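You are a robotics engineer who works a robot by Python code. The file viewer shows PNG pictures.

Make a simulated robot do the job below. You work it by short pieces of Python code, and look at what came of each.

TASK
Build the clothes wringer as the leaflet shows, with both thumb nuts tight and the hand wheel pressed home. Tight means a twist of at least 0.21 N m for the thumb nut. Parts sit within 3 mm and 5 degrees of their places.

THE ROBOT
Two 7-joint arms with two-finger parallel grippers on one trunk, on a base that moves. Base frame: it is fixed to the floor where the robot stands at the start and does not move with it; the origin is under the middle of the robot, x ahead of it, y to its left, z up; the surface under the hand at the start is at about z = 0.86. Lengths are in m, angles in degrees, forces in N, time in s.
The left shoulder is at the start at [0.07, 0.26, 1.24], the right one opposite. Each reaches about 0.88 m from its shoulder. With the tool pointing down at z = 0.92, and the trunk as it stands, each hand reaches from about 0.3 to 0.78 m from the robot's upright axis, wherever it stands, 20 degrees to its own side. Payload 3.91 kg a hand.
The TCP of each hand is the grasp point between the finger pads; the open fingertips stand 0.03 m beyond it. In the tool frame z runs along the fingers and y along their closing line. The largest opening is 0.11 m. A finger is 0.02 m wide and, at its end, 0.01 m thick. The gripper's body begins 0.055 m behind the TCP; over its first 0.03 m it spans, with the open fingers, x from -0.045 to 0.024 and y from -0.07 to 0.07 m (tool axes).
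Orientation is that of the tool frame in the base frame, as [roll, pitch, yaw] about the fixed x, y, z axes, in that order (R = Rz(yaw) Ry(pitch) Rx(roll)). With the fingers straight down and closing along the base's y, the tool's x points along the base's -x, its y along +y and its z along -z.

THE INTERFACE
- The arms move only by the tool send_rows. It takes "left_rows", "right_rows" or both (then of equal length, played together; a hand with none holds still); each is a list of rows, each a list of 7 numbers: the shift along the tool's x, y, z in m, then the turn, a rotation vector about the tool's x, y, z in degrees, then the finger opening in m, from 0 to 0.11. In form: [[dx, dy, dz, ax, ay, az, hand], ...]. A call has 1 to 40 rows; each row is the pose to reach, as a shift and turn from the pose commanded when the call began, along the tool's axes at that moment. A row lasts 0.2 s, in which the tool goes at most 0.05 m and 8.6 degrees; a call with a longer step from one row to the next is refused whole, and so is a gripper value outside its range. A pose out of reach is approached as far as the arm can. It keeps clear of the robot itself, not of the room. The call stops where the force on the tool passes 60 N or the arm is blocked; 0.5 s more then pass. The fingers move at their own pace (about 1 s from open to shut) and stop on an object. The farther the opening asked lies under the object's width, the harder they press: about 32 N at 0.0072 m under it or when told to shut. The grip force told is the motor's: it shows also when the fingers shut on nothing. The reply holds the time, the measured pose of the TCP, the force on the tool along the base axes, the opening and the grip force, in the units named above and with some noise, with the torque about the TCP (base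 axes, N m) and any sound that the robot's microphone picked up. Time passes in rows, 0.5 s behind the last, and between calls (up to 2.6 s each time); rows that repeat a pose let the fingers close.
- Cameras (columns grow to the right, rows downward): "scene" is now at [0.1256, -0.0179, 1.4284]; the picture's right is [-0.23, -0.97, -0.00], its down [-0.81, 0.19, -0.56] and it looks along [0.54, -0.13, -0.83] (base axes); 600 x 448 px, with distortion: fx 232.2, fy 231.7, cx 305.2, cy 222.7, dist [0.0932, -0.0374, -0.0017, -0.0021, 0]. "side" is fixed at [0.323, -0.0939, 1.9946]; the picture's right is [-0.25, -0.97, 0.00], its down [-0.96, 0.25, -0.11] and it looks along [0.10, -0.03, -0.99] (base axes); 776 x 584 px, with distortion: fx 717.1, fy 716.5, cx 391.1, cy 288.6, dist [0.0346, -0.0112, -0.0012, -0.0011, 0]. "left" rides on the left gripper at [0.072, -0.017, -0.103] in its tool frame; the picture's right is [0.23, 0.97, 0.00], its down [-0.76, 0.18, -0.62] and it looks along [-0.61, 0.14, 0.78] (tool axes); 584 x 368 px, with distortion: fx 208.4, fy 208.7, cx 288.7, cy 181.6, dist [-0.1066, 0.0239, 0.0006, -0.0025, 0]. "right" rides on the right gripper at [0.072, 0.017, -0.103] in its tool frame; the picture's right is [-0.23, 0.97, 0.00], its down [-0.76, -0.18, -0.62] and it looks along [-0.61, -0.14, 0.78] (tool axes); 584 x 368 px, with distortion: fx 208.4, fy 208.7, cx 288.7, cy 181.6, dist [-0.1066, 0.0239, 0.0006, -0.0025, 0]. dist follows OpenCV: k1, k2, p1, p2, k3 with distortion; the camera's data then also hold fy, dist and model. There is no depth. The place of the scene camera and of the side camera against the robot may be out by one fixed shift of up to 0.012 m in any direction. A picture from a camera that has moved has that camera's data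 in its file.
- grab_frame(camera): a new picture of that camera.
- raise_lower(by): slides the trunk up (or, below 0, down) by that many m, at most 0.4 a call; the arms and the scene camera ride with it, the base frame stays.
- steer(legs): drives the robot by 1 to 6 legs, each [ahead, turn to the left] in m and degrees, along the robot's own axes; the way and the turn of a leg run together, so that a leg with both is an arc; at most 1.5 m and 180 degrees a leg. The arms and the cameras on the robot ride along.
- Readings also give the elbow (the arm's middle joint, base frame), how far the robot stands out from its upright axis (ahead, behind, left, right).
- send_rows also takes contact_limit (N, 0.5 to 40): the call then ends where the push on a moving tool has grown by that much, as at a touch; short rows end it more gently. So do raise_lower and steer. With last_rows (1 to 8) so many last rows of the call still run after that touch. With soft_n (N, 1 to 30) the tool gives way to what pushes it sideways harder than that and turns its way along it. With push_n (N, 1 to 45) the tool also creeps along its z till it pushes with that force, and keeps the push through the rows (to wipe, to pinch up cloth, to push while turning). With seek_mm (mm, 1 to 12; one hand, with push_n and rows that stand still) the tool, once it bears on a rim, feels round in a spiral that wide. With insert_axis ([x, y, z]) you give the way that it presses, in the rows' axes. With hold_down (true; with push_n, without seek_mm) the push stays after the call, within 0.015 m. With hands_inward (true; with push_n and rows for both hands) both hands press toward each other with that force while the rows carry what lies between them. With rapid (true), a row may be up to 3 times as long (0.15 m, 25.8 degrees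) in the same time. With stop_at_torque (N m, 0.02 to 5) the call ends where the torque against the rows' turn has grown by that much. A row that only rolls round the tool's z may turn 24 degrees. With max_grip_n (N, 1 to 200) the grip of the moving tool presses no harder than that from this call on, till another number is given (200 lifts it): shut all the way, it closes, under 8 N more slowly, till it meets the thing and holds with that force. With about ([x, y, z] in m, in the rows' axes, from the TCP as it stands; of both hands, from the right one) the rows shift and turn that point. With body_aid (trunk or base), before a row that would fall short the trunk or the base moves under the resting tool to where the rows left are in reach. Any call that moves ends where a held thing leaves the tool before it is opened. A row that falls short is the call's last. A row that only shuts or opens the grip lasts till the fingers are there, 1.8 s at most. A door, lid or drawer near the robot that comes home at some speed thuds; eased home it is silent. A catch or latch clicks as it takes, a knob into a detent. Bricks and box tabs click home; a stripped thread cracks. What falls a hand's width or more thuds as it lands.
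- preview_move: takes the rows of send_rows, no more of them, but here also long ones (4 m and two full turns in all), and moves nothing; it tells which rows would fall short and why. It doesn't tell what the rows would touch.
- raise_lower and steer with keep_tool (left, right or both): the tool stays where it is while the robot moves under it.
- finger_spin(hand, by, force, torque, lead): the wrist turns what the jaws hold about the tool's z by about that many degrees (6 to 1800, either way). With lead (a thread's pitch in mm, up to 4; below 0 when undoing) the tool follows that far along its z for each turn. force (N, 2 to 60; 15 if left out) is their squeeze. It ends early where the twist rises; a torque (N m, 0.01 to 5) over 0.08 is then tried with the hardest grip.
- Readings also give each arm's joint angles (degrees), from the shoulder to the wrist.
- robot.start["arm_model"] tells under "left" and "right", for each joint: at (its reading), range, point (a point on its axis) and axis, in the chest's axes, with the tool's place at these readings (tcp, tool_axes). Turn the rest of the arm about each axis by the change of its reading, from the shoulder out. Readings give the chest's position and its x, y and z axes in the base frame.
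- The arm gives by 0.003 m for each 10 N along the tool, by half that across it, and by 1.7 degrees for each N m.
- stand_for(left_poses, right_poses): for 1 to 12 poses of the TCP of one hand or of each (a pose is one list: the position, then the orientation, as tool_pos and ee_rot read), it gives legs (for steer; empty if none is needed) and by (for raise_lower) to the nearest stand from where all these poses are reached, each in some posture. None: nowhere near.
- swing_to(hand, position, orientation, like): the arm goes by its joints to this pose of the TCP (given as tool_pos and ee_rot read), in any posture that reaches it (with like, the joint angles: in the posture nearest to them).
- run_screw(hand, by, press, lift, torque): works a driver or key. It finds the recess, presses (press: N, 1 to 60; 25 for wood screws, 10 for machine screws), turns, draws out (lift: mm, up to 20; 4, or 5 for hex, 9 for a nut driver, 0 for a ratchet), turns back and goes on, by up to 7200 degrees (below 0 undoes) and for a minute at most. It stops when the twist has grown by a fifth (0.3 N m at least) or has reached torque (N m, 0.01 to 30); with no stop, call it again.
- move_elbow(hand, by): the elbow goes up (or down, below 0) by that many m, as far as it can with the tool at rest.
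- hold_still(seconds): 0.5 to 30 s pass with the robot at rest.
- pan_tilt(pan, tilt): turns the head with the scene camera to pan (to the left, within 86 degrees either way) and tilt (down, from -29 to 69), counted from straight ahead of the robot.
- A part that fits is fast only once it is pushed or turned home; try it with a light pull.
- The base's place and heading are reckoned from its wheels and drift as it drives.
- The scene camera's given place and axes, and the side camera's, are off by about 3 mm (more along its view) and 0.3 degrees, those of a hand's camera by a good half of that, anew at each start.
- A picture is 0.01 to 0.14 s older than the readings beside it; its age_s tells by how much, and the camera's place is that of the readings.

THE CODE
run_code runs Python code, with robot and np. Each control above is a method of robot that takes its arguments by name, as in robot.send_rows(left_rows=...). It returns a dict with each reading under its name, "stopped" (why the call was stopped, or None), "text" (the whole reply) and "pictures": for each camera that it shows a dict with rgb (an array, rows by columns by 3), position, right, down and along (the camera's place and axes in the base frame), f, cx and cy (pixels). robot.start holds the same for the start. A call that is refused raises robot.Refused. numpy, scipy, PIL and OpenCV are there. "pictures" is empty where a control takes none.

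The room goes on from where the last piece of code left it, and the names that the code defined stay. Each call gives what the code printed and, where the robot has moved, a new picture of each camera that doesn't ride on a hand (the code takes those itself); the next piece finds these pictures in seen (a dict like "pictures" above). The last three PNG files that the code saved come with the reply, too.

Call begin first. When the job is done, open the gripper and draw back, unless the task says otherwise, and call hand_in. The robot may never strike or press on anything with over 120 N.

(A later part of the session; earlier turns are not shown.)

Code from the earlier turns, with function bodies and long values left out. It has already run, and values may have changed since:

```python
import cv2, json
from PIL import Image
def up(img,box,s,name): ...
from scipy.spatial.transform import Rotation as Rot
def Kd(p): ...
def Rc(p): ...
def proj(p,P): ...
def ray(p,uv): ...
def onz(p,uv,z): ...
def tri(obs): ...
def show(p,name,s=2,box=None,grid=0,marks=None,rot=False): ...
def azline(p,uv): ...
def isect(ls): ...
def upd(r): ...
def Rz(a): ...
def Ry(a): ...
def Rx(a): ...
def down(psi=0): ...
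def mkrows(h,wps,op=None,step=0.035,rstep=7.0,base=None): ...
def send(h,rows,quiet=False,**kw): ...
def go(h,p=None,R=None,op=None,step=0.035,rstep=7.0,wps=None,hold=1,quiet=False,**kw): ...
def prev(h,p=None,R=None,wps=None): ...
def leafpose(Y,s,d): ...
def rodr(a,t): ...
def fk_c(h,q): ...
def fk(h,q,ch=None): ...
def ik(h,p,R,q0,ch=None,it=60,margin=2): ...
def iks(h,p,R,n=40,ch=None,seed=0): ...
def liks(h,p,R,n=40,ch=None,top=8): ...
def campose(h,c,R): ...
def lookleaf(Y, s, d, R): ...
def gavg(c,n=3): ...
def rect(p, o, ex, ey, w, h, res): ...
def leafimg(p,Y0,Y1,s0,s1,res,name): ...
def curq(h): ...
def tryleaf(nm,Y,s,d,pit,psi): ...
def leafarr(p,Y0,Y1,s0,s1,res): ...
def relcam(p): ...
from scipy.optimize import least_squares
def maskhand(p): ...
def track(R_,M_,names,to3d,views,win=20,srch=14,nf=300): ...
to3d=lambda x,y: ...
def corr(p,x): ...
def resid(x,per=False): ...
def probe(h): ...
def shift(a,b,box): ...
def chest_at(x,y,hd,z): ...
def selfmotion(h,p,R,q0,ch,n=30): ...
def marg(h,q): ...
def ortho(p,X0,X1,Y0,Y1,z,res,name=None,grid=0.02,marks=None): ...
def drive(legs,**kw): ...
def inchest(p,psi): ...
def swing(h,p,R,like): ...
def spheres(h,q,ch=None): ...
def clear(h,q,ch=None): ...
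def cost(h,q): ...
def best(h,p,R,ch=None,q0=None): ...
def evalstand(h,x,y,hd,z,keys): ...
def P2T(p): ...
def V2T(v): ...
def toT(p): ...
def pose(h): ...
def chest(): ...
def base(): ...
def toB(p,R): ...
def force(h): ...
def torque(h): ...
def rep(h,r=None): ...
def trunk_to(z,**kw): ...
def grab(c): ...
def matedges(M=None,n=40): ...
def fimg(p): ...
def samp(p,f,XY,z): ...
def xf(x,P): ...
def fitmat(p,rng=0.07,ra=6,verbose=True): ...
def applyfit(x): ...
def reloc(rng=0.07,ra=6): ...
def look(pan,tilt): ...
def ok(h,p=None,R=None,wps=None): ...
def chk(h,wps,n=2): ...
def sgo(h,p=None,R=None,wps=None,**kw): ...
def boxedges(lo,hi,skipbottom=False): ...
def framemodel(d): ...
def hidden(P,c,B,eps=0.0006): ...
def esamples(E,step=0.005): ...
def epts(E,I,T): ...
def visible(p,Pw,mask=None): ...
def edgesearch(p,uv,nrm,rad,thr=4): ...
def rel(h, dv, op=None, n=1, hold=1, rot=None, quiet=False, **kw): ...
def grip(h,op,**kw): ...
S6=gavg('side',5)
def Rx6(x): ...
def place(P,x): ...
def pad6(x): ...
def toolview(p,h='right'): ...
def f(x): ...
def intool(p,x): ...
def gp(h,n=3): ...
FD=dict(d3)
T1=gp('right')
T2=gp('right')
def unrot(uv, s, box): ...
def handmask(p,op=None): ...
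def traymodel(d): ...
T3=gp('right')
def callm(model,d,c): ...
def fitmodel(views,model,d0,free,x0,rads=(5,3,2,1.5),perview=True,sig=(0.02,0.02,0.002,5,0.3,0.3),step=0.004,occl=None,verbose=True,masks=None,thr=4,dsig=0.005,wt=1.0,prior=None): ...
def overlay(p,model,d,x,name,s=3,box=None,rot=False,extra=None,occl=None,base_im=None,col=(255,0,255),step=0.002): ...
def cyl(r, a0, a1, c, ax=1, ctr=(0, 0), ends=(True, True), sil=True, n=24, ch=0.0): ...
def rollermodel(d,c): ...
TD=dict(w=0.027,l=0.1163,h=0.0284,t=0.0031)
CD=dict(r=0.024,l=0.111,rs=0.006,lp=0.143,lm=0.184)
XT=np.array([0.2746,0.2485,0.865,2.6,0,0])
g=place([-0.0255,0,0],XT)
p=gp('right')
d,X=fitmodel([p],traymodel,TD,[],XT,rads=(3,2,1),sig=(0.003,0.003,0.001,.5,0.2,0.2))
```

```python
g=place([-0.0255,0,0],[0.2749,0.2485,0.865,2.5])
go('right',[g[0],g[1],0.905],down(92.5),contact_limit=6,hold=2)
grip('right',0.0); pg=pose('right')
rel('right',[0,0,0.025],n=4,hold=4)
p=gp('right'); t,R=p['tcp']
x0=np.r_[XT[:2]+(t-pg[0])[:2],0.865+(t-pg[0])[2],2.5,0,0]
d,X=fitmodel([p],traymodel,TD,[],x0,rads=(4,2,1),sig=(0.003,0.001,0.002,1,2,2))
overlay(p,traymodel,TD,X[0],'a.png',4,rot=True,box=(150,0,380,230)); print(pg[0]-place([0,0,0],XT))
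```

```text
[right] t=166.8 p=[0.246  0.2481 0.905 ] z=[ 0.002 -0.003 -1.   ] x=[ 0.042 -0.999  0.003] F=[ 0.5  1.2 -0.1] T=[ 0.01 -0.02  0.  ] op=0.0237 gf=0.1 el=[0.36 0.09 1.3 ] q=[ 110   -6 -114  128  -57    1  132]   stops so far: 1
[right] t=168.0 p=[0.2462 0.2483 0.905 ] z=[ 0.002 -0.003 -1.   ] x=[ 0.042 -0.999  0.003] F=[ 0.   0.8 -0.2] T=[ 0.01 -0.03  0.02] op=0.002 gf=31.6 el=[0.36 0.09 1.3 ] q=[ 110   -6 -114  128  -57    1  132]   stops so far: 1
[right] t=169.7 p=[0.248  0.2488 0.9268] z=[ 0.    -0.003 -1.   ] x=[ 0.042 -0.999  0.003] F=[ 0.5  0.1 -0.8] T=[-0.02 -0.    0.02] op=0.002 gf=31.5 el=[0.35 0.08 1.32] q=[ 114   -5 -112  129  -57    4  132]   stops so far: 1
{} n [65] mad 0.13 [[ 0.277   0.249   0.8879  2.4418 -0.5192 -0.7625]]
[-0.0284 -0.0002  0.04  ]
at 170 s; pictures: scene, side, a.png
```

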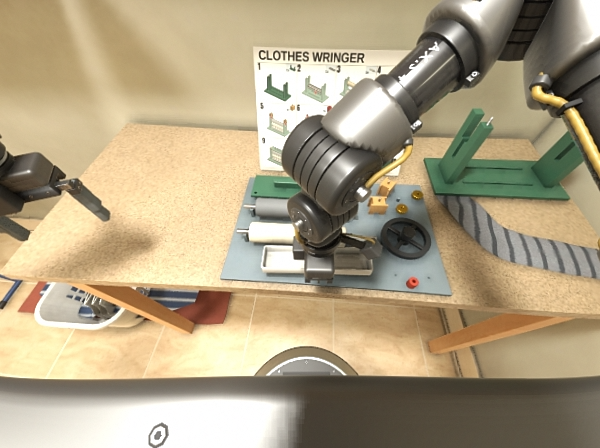

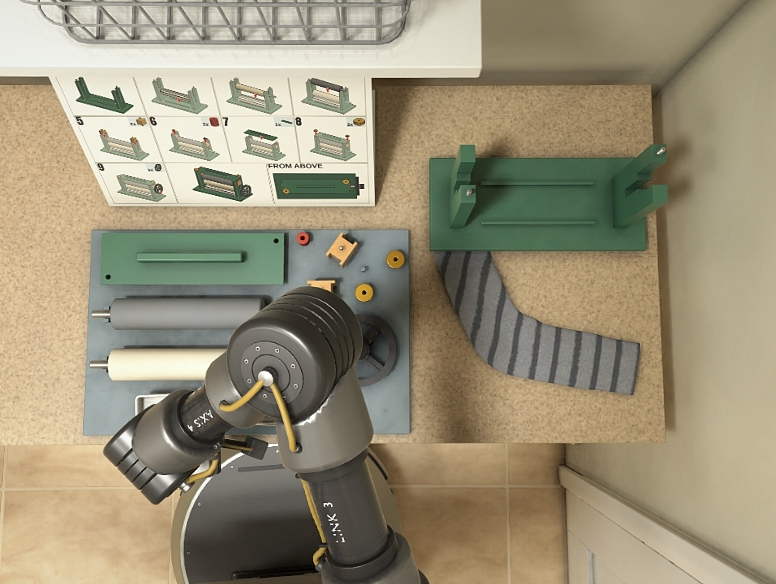

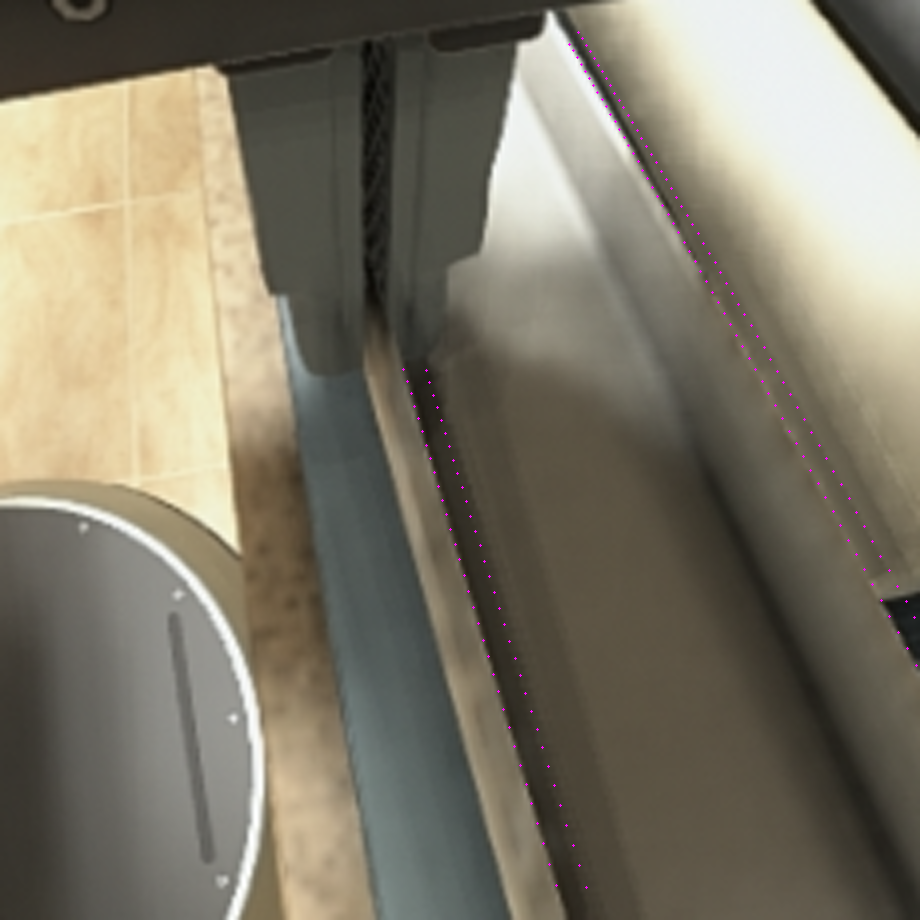

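```python
x0=np.r_[t[0]+0.0255,t[1]+0.0005,0.865+(t-pg[0])[2],2.5,0,0]
d,X=fitmodel([p],traymodel,TD,[],x0,rads=(2,1.5,1),sig=(0.001,0.0005,0.001,1,2,2))
overlay(p,traymodel,TD,X[0],'a.png',3,rot=True,box=(150,0,380,230))
def inhand(p,x): t,R=p['tcp']; return R.T@(np.array(x[:3])-t),R.T@Rx6(x)
HT=inhand(p,X[0]); print(HT)
def tcpfor(H,pos,R): Rt=R@H[1].T; return np.array(pos)-Rt@H[0],Rt
def objpose(h,H):
    t,R=pose(h); Ro=R@H[1]; e=Rot.from_matrix(Ro).as_euler('ZXY',degrees=True); return np.r_[t+R@H[0],e]
sgo('right',[0.27,0.235,1.03],down(92))
sgo('right',[0.33,0.10,1.04],down(105))
```

```text
{} n [53] mad 0.13 [[ 0.274   0.2493  0.8875  2.4172  0.4501 -0.533 ]]
(array([ 0.0004, -0.026 ,  0.0393]), array([[-0.0005, -0.9999,  0.0114],
       [-1.    ,  0.0006,  0.0093],
       [-0.0093, -0.0113, -0.9999]]))
[right] t=171.3 p=[0.2683 0.2341 1.031 ] z=[ 0.    -0.003 -1.   ] x=[ 0.035 -0.999  0.003] F=[ 0.1 -0.1 -1.5] T=[-0.02  0.07 -0.02] op=0.002 gf=31.8 el=[0.32 0.02 1.4 ] q=[ 126    3 -105  128  -58   21  128]   stops so far: 1
[right] t=172.9 p=[0.3325 0.1005 1.0421] z=[-0.006  0.002 -1.   ] x=[ 0.257 -0.966 -0.003] F=[ 0.1  0.  -1.5] T=[ 0.   -0.01  0.01] op=0.002 gf=31.9 el=[ 0.3  -0.13  1.39] q=[ 128   26 -114  131  -62   22   92]   stops so far: 1
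at 173 s; pictures: scene, side, a.png
```

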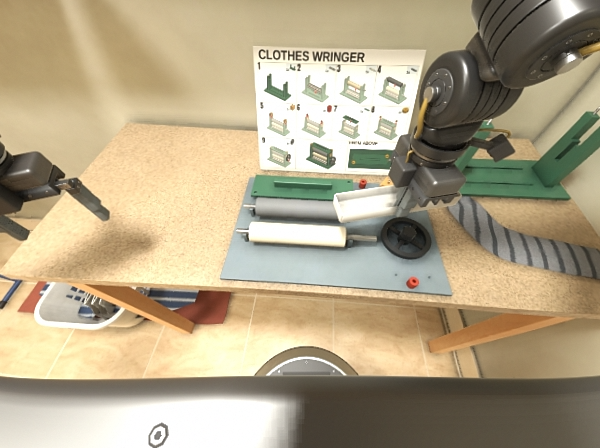

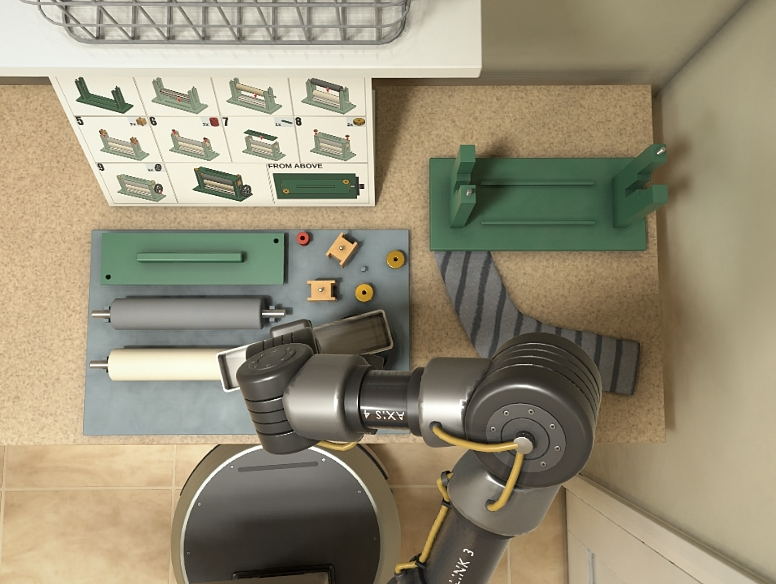

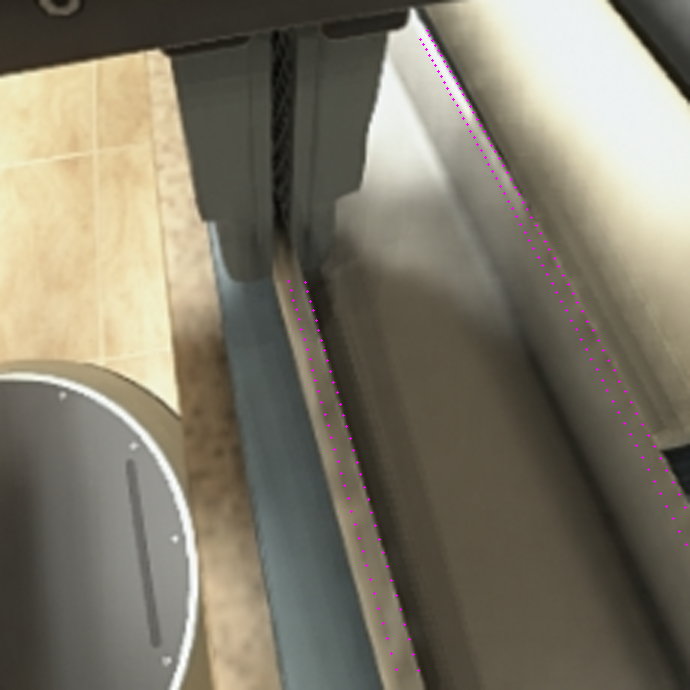

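```python
def goto_stand(x,y,hd):
    # one arc plus a turn; used for short hops along the table
    b=base(); d=np.array([x,y])-b[:2]; L=np.linalg.norm(d); a=np.degrees(np.arctan2(d[1],d[0]))
    if abs((a-b[2]+180)%360-180)>90: L=-L; a=(a+360)%360-180
    t1=a-b[2]; t2=hd-a
    if abs(t1-t2)<6: legs=[[L,t1+t2]]
    else: legs=[[L,2*t1],[0,t2-t1]]
    print('legs',np.round(legs,3))
    r=upd(robot.steer(legs=[[float(u),float(v)] for u,v in legs])); print('base',base(),r['stopped'],[l for l in r['text'].split('\n') if 'leant' in l or 'sound' in l])
STF=(0.09,0.228,-14); STM=(-0.08,0.243,4)
goto_stand(*STF); look(-10,55); reloc(0.028,3); rep('left'); rep('right')
```

```text
legs [[  0.172 -17.985]]
base [  0.0886   0.2357 -14.2154] None []
mat fit [ 7.6 -7.2] -0.38 n [0, 25, 31, 28] res [None, 0.0, 0.7, 1.0]
base now [  0.0832   0.235  -13.8322]
[left] t=176.1 p=[0.5441 0.5494 1.0398] z=[ 0.001  0.004 -1.   ] x=[0.994 0.111 0.002] F=[0.1 0.1 0.9] T=[-0.01 -0.    0.01] op=0.11 gf=0.0 el=[0.42 0.75 1.33] q=[ 146   62 -136  131  -80   21   -9]   stops so far: 1
[right] t=176.1 p=[ 0.4295 -0.0356  1.0414] z=[-0.007  0.002 -1.   ] x=[-0.051 -0.999 -0.002] F=[ 0.4 -0.5 -1.1] T=[-0.03  0.01 -0.02] op=0.002 gf=32.1 el=[ 0.33 -0.24  1.39] q=[ 128   26 -114  131  -62   22   93]   stops so far: 1
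at 176 s; pictures: scene, side
```

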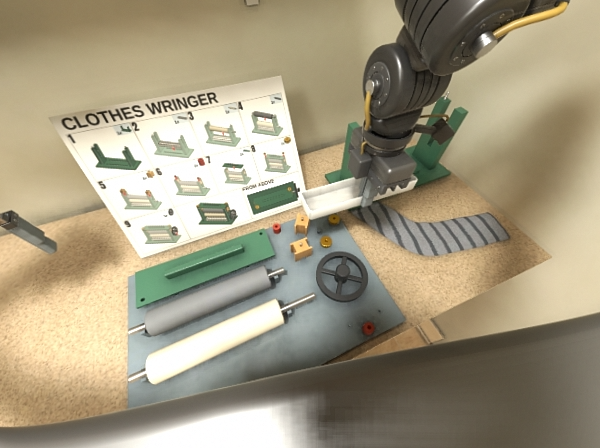

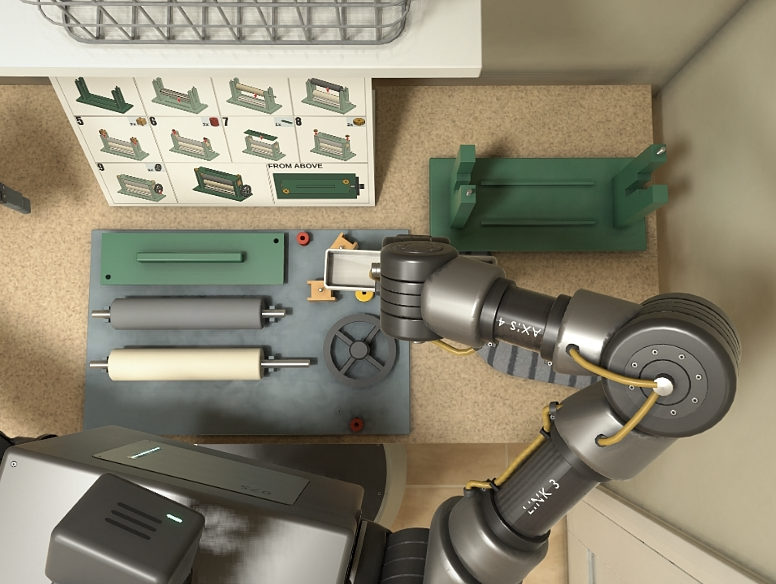

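```python
def maskbox(p,H,lo,hi,grow=2):
    t,R=p['tcp']; m=np.full(p['rgb'].shape[:2],255,np.uint8)
    ys=np.linspace(lo[1],hi[1],25)
    for y0,y1 in zip(ys[:-1],ys[1:]):
        P=np.array([[x,y,z] for x in(lo[0],hi[0]) for y in(y0,y1) for z in(lo[2],hi[2])]); W=t+(P@H[1].T+H[0])@R.T
        Q=(W-p['position'])@Rc(p)
        if (Q[:,2]<0.01).any() or ((Q[:,0]**2+Q[:,1]**2)/Q[:,2]**2>4).any(): continue
        cv2.fillConvexPoly(m,cv2.convexHull(np.round(proj(p,W)).astype(np.int32)),0)
    return cv2.erode(m,np.ones((2*grow+1,2*grow+1),np.uint8))
FX=np.array([0.592,-0.2405,0.862,0.3,0,0])
sgo('right',wps=[([0.47,-0.12,1.04],down(90)),([0.485,-0.238,1.04],down(90.3))],hold=2)
p=gp('right'); m=maskbox(p,HT,[-0.028,-0.117,0],[0.028,0.117,0.029])
d,X=fitmodel([p],framemodel,FD,[],FX,rads=(8,5,3,1.5),masks=[m],sig=(0.01,0.01,0.0015,1.5,0.3,0.3))
overlay(p,framemodel,FD,X[0],'a.png',3,rot=True,box=(60,0,480,240));
```

```text
[right] t=178.1 p=[ 0.4843 -0.2386  1.0386] z=[ 0.005  0.002 -1.   ] x=[ 0.005 -1.    -0.002] F=[-0.3 -0.1 -0.5] T=[-0.03  0.   -0.02] op=0.002 gf=31.9 el=[ 0.26 -0.33  1.36] q=[ 130   42 -131  108  -70   24   45]   stops so far: 1
{} n [111] mad 0.07 [[ 0.5872 -0.2428  0.8606 -0.0548 -0.0594  0.1353]]
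at 178 s; pictures: scene, side, a.png
```

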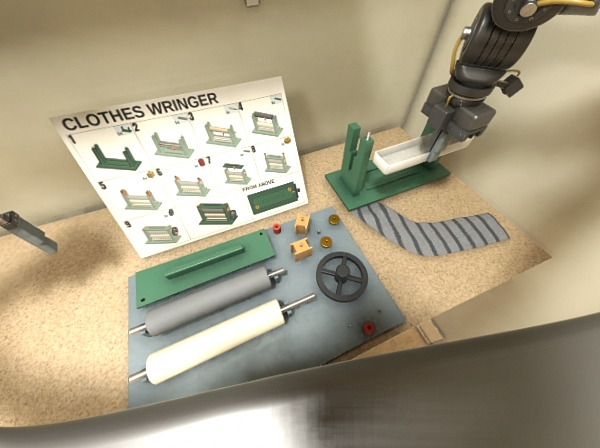

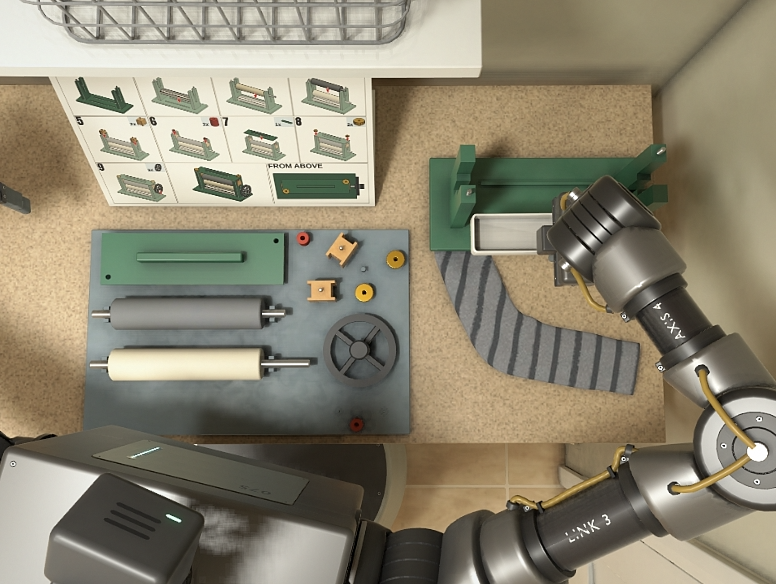

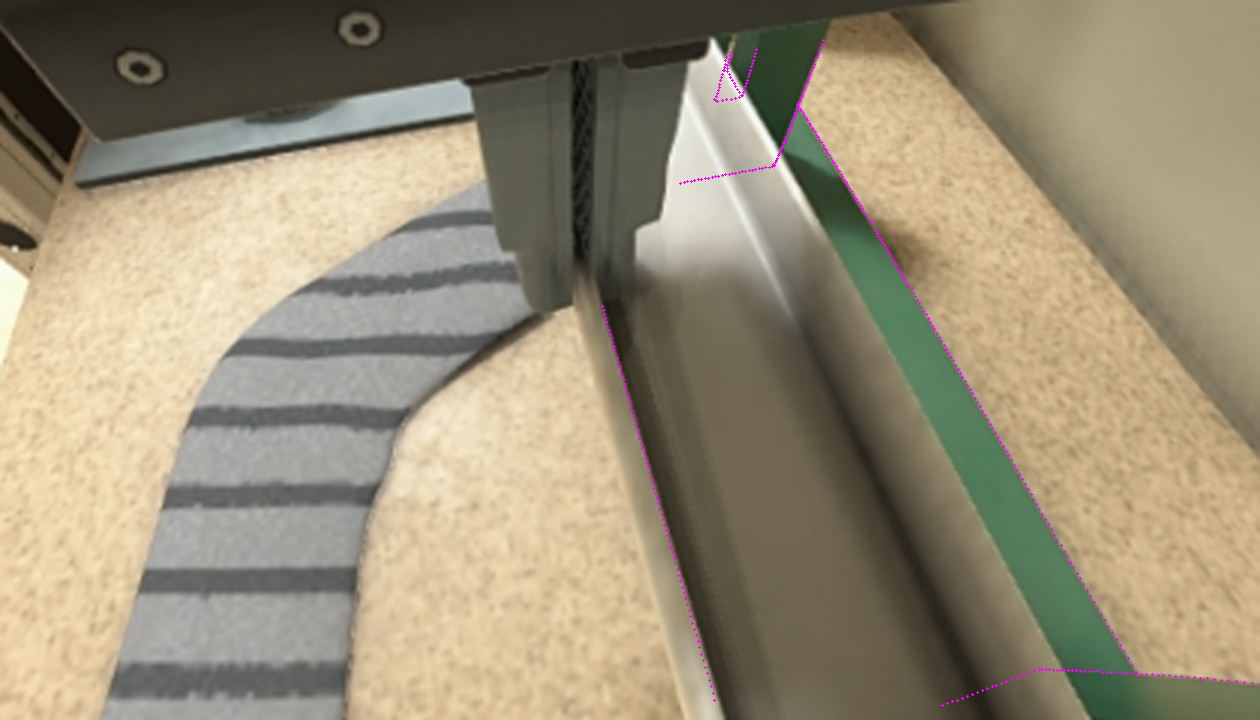

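```python
FX=X[0].copy(); FX[4:]=0
_,XS=fitmodel([S6],framemodel,FD,[],[0.5935,-0.2424,0.86,0],rads=(3,2,1.5),sig=(0.01,0.01,0.01,1,0.1,0.1)); XS=XS[0]
def toside(x):  # pose in the current table frame -> side camera's frame, through the wringer frame
    loc=Rx6(FX).T@(np.array(x[:3])-FX[:3]); return np.r_[place(loc,XS),x[3]-FX[3]+XS[3],x[4],x[5]]
def rectmask(p,box):
    m=np.zeros(p['rgb'].shape[:2],np.uint8); m[box[1]:box[3],box[0]:box[2]]=255; return m
S=gavg('side',4); xo=objpose('right',HT); xs=toside(xo); print(xo,xs)
d,X=fitmodel([S],traymodel,TD,[],xs,rads=(2,1.5,1),masks=[rectmask(S,(440,190,535,270))],sig=(0.004,0.004,0.0003,.5,0.1,0.1))
print('seen-pred',(X[0]-xs)[:4]); overlay(S,traymodel,TD,X[0],'a.png',9,box=(440,175,560,270),step=0.004);
```

```text
{} n [691] mad 0.16 [[ 0.5954 -0.2435  0.8574  0.0508  0.0124  0.2035]]
[ 0.5105 -0.2388  0.9994  0.3038  0.7499 -0.8332] [ 0.5192 -0.2397  0.9965  0.4094  0.7499 -0.8332]
{} n [82] mad 0.23 [[ 0.5189 -0.2401  0.9965  0.4064  0.7532 -0.8398]]
seen-pred [-0.0003 -0.0003  0.     -0.0029]
at 178 s; pictures: a.png
```

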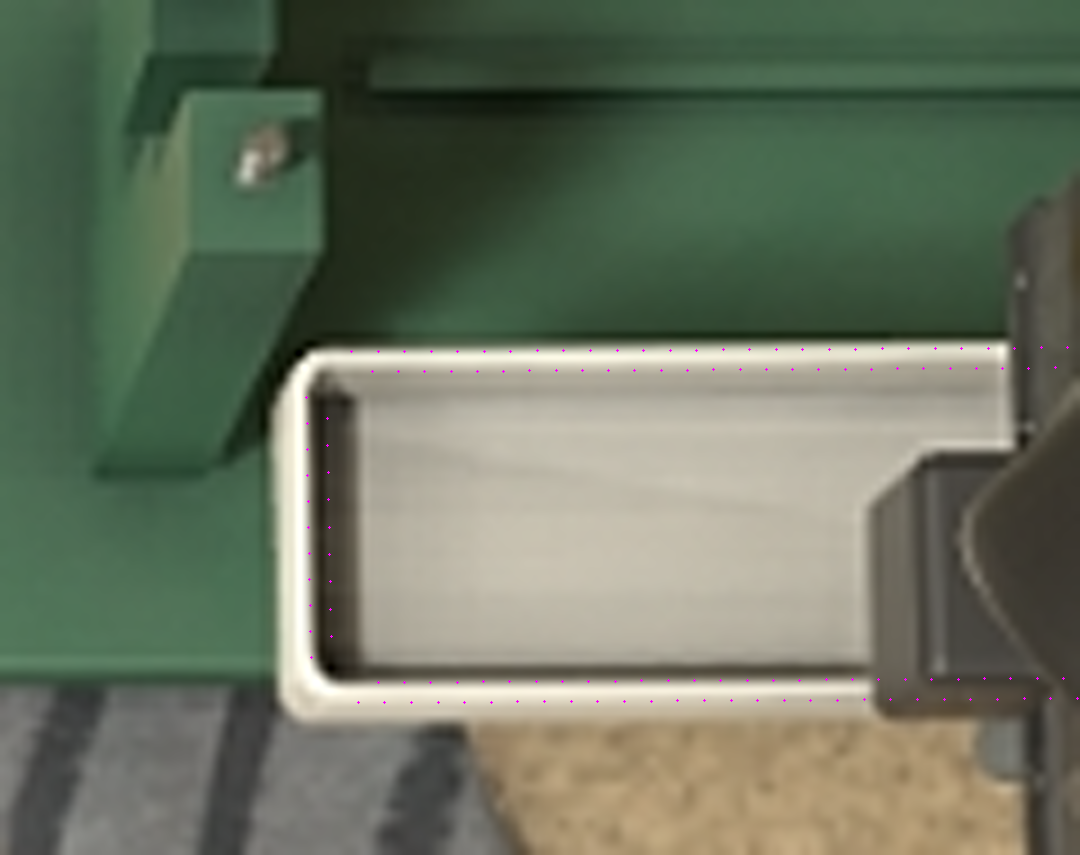

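```python
def traymodel_in(d):
    h,c=d['h'],0.005; E=[]; w,l=d['w']-d['t'],d['l']-d['t']
    for sg in (1,-1):
        E.append((np.array([sg*w,-l+c,h]),np.array([sg*w,l-c,h]))); E.append((np.array([-w+c,sg*l,h]),np.array([w-c,sg*l,h])))
    return E,[]
def sidetray(dy=0.0027,name='a.png'):
    S=gavg('side',4); xo=objpose('right',HT); xs=toside(xo); xs0=xs.copy(); xs[1]+=dy
    d,X=fitmodel([S],traymodel_in,TD,[],xs,rads=(2,1.5,1),masks=[rectmask(S,(440,150,530,270))],sig=(0.004,0.004,0.0003,.5,0.1,0.1),verbose=False)
    loc=Rx6(XS).T@(X[0][:3]-XS[:3]); print('tray in frame (side cam)',loc,'yaw',X[0][3]-XS[3],' robot says',Rx6(FX).T@(xo[:3]-FX[:3]),xo[3]-FX[3])
    overlay(S,traymodel,TD,X[0],name,8,box=(440,150,560,260),step=0.004); return loc
loc=sidetray()
rel('right',[0.008,-loc[1],0],n=2,hold=2,rot=[0,0,-0.3])
loc=sidetray()
```

```text
tray in frame (side cam) [-0.077   0.0067  0.1388] yaw 0.37118950349029983  robot says [-0.0767  0.0039  0.1388] 0.35856223732373826
[right] t=178.9 p=[ 0.493  -0.2454  1.0381] z=[ 0.003  0.003 -1.   ] x=[-0.002 -1.    -0.003] F=[-0.5  0.3 -1. ] T=[-0.    0.02  0.05] op=0.002 gf=31.9 el=[ 0.27 -0.32  1.36] q=[ 130   42 -131  104  -70   24   43]   stops so far: 1
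tray in frame (side cam) [-0.0669 -0.0003  0.1383] yaw 0.09198296436730244  robot says [-0.0681 -0.0031  0.1383] -0.042571368902319315
at 179 s; pictures: scene, side, a.png
```

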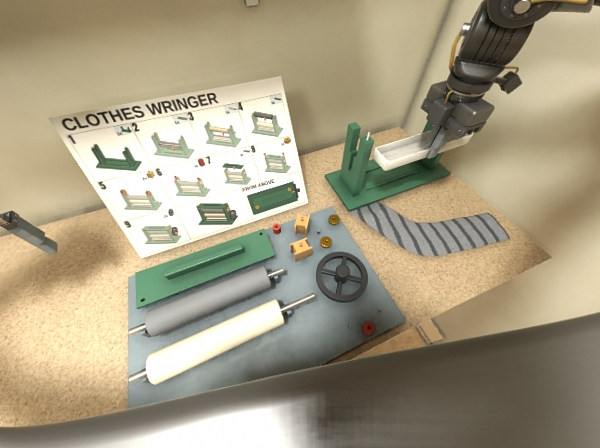

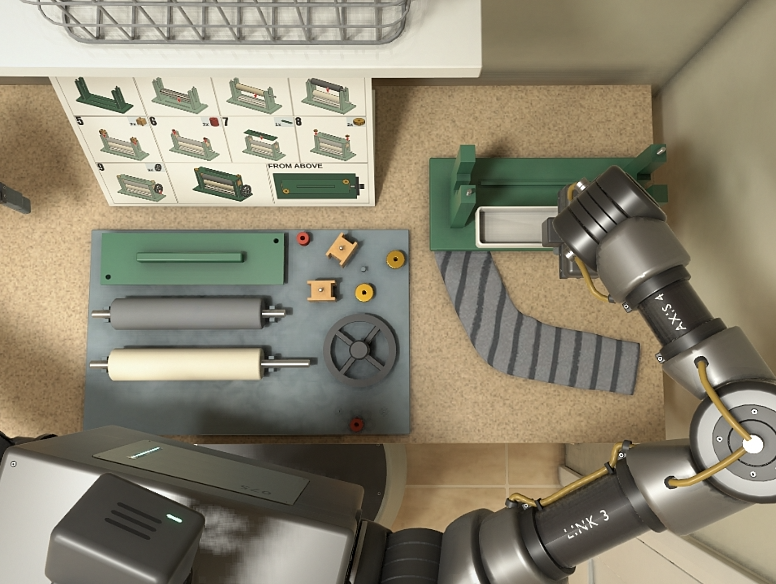

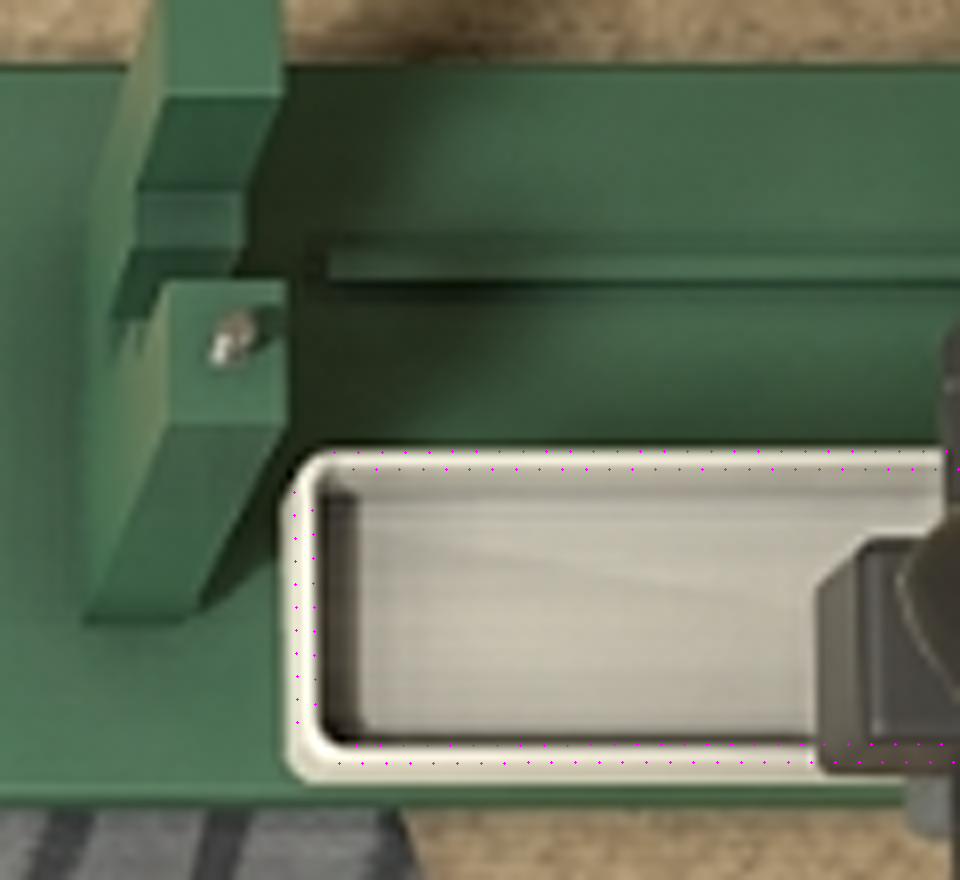

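```python
r=rel('right',[0.067,0,0],n=6,hold=2,contact_limit=4)
loc=sidetray()
if not r['stopped']:
    r=rel('right',[-loc[0],-loc[1],-(loc[2]-0.012-0.014)],n=8,hold=2,contact_limit=4)
    loc=sidetray(name='b.png')
    p=gp('right'); m=maskbox(p,HT,[-0.028,-0.117,0],[0.028,0.117,0.029])
    d,X=fitmodel([p],framemodel,FD,[],FX,rads=(5,3,1.5),masks=[m],sig=(0.005,0.005,0.0015,1,0.3,0.3))
    print(Rx6(X[0]).T@(objpose('right',HT)[:3]-X[0][:3]),objpose('right',HT)[3]-X[0][3])
    overlay(p,framemodel,FD,X[0],'c.png',3,rot=True,box=(60,0,480,240));
```

```text
[right] t=180.9 p=[ 0.5218 -0.2443  1.0399] z=[ 0.003  0.007 -1.   ] x=[ 0.001 -1.    -0.007] F=[ 1.1  2.2 -0.9] T=[0.04 0.04 0.13] op=0.002 gf=31.6 el=[ 0.29 -0.31  1.35] q=[ 127   38 -131   98  -70   26   40]  STOP:stopped in row 4 (right hand): the force on the tool changed by as much as was asked; the commanded pose now lies on the row's line, as far along as the tool got stops so far: 1 | stopped in row 4 (right hand): the force on the tool changed by as much as was asked; the commanded pose now lies on the row's line, as far along as the tool got
tray in frame (side cam) [-0.039  -0.      0.1401] yaw 0.16276428482356844  robot says [-0.0393 -0.0017  0.1401] 0.15743064824744735
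at 181 s; pictures: scene, side, a.png
```

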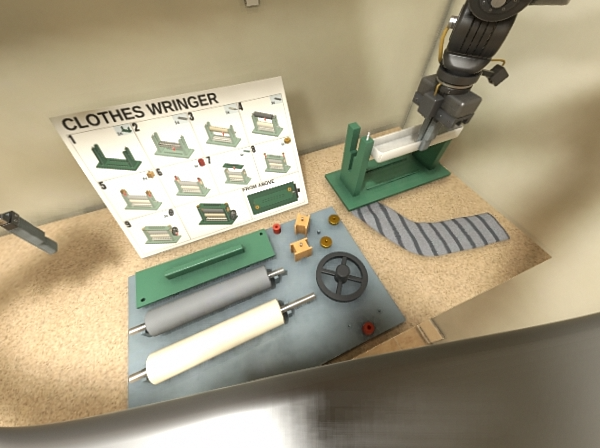

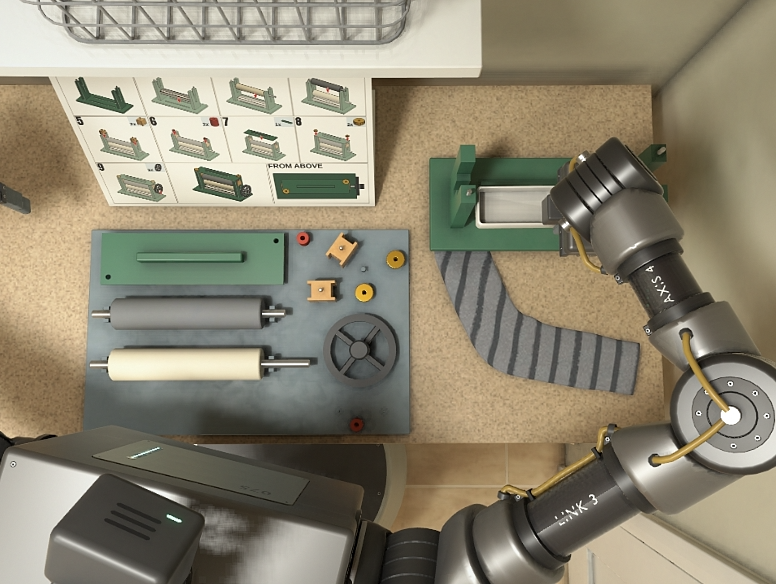

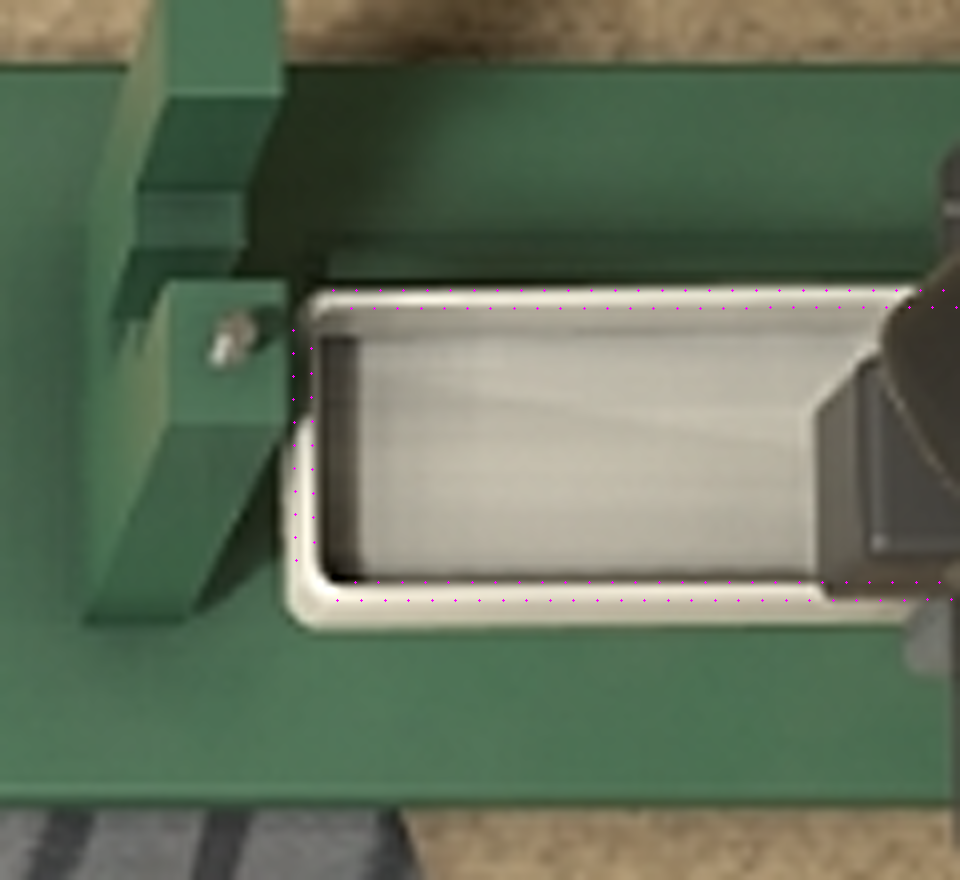

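```python
rel('right',[0,0.0017,0],hold=3)
r=rel('right',[0.039,0,0],n=4,hold=2,contact_limit=4)
loc=sidetray(0.002)
```

```text
[right] t=181.8 p=[ 0.5207 -0.2433  1.0401] z=[ 0.002  0.002 -1.   ] x=[-0.006 -1.    -0.002] F=[ 0.1  0.  -0.6] T=[0.01 0.   0.  ] op=0.002 gf=31.9 el=[ 0.29 -0.31  1.36] q=[ 127   38 -131   98  -70   26   40]   stops so far: 1
[right] t=183.9 p=[ 0.5597 -0.2413  1.0385] z=[ 0.002  0.002 -1.   ] x=[-0.004 -1.    -0.002] F=[ 0.5  0.2 -0.4] T=[-0.01 -0.    0.02] op=0.002 gf=31.6 el=[ 0.32 -0.29  1.35] q=[ 124   33 -131   88  -70   29   36]   stops so far: 1
tray in frame (side cam) [0.0001 0.0007 0.1386] yaw -0.13558562030226615  robot says [-0.0014  0.001   0.1386] -0.14370677984479785
at 184 s; pictures: scene, side, a.png
```

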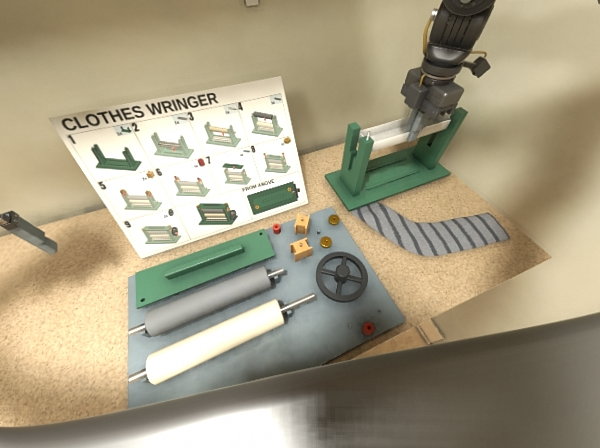

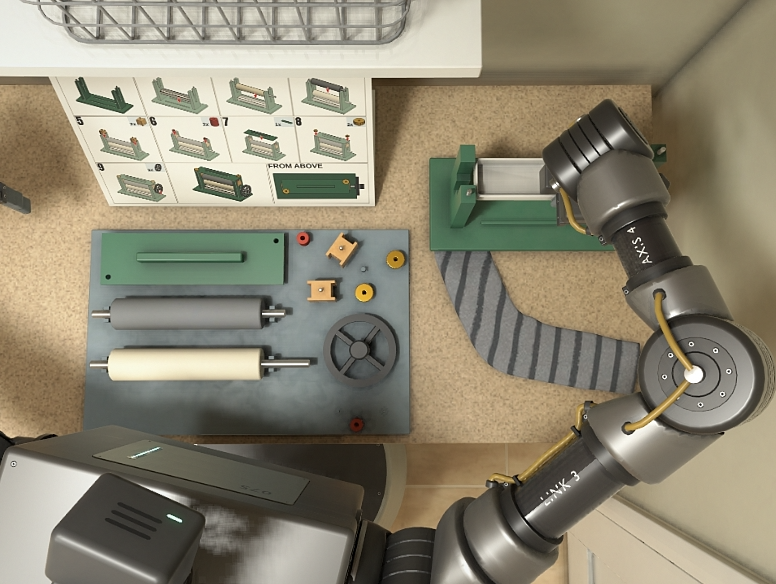

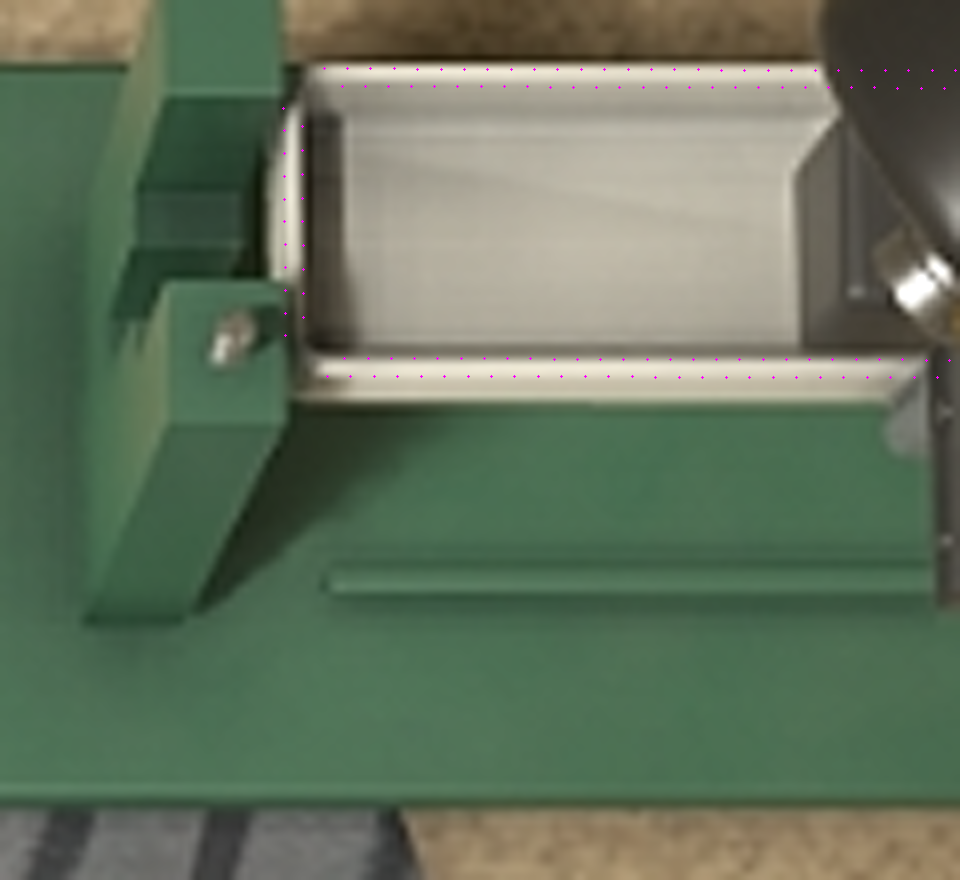

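```python
r=rel('right',[0,0,-(loc[2]-0.012-0.012)],n=8,hold=2,contact_limit=4)
loc=sidetray(0.0005)
p=gp('right'); m=maskbox(p,HT,[-0.028,-0.117,0],[0.028,0.117,0.029])
d,X=fitmodel([p],framemodel,FD,[],FX,rads=(5,3,1.5),masks=[m],sig=(0.005,0.002,0.0015,1,0.3,0.3))
print(Rx6(X[0]).T@(objpose('right',HT)[:3]-X[0][:3]),objpose('right',HT)[3]-X[0][3])
overlay(p,framemodel,FD,X[0],'c.png',3,rot=True,box=(60,0,480,240));
```

```text
[right] t=189.1 p=[ 0.5597 -0.2434  0.9244] z=[ 0.002  0.002 -1.   ] x=[-0.004 -1.    -0.002] F=[ 0.4 -0.3 -0.8] T=[0.   0.03 0.  ] op=0.002 gf=32.5 el=[ 0.34 -0.31  1.27] q=[ 109   36 -125   88  -66   16   37]   stops so far: 1
tray in frame (side cam) [0.0003 0.0004 0.0245] yaw -0.07520558164933161  robot says [-0.0014 -0.0011  0.0245] -0.14370677984479785
{} n [91] mad 0.14 [[ 0.5843 -0.2428  0.8613 -0.0661  0.0306 -0.0166]]
[ 0.0015 -0.0011  0.0239] -0.1324440067170896
at 189 s; pictures: scene, side, a.png, c.png
```

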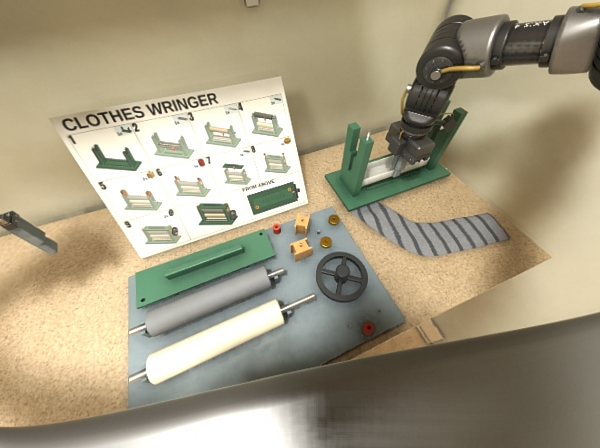

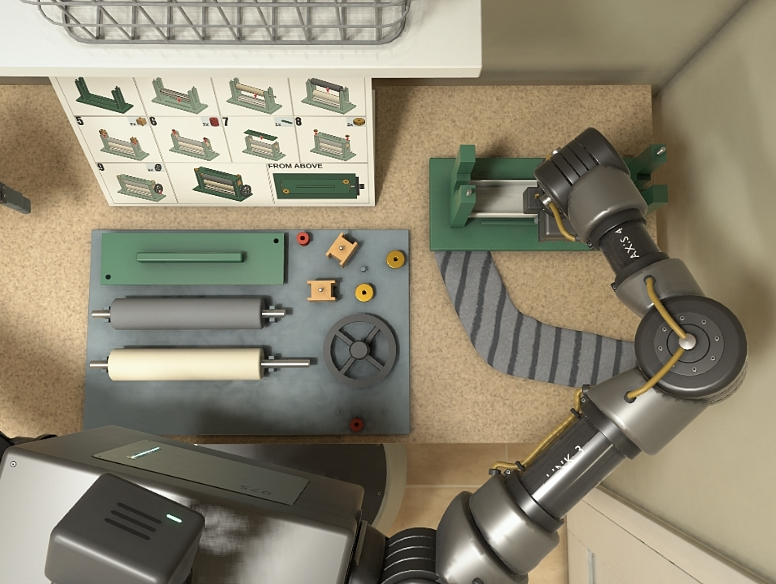

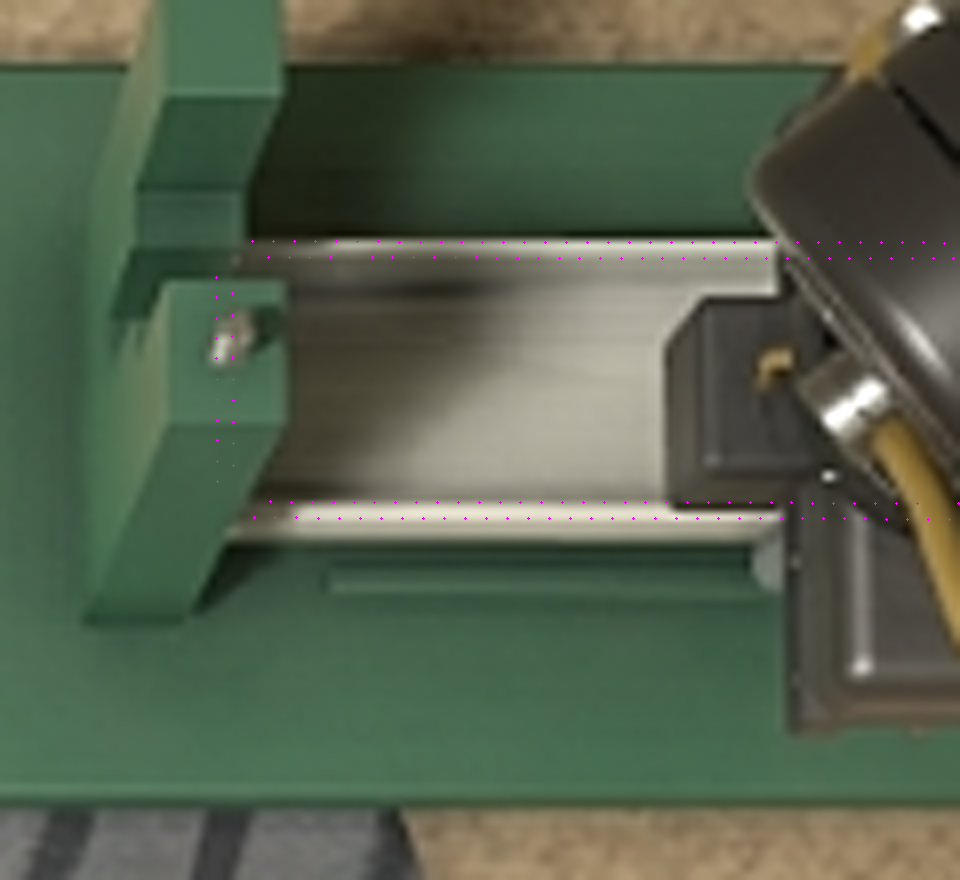

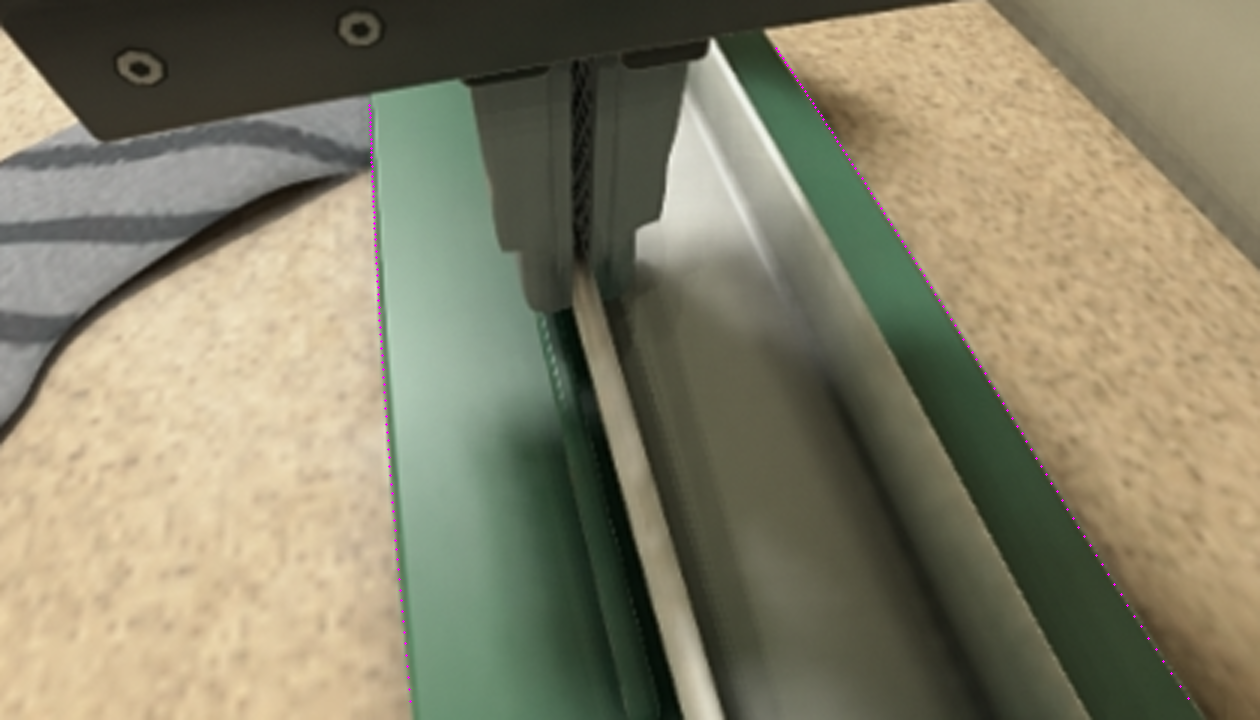

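```python
r=rel('right',[-0.0005,0,-0.02],n=10,hold=2,contact_limit=4)
print(Rx6(X[0]).T@(objpose('right',HT)[:3]-X[0][:3]))
```

```text
[right] t=191.4 p=[ 0.5592 -0.2436  0.9128] z=[ 0.002 -0.    -1.   ] x=[-0.004 -1.    -0.   ] F=[-0.4 -0.2  0.8] T=[-0.09  0.06  0.  ] op=0.002 gf=31.7 el=[ 0.34 -0.31  1.26] q=[ 107   36 -125   88  -66   15   37]  STOP:stopped in row 9 (right hand): the force on the tool changed by as much as was asked; the commanded pose now lies on the row's line, as far along as the tool got stops so far: 1 | stopped in row 9 (right hand): the force on the tool changed by as much as was asked; the commanded pose now lies on the row's line, as far along as the tool got
[ 0.0009 -0.0013  0.0123]
at 191 s; pictures: scene, side
```

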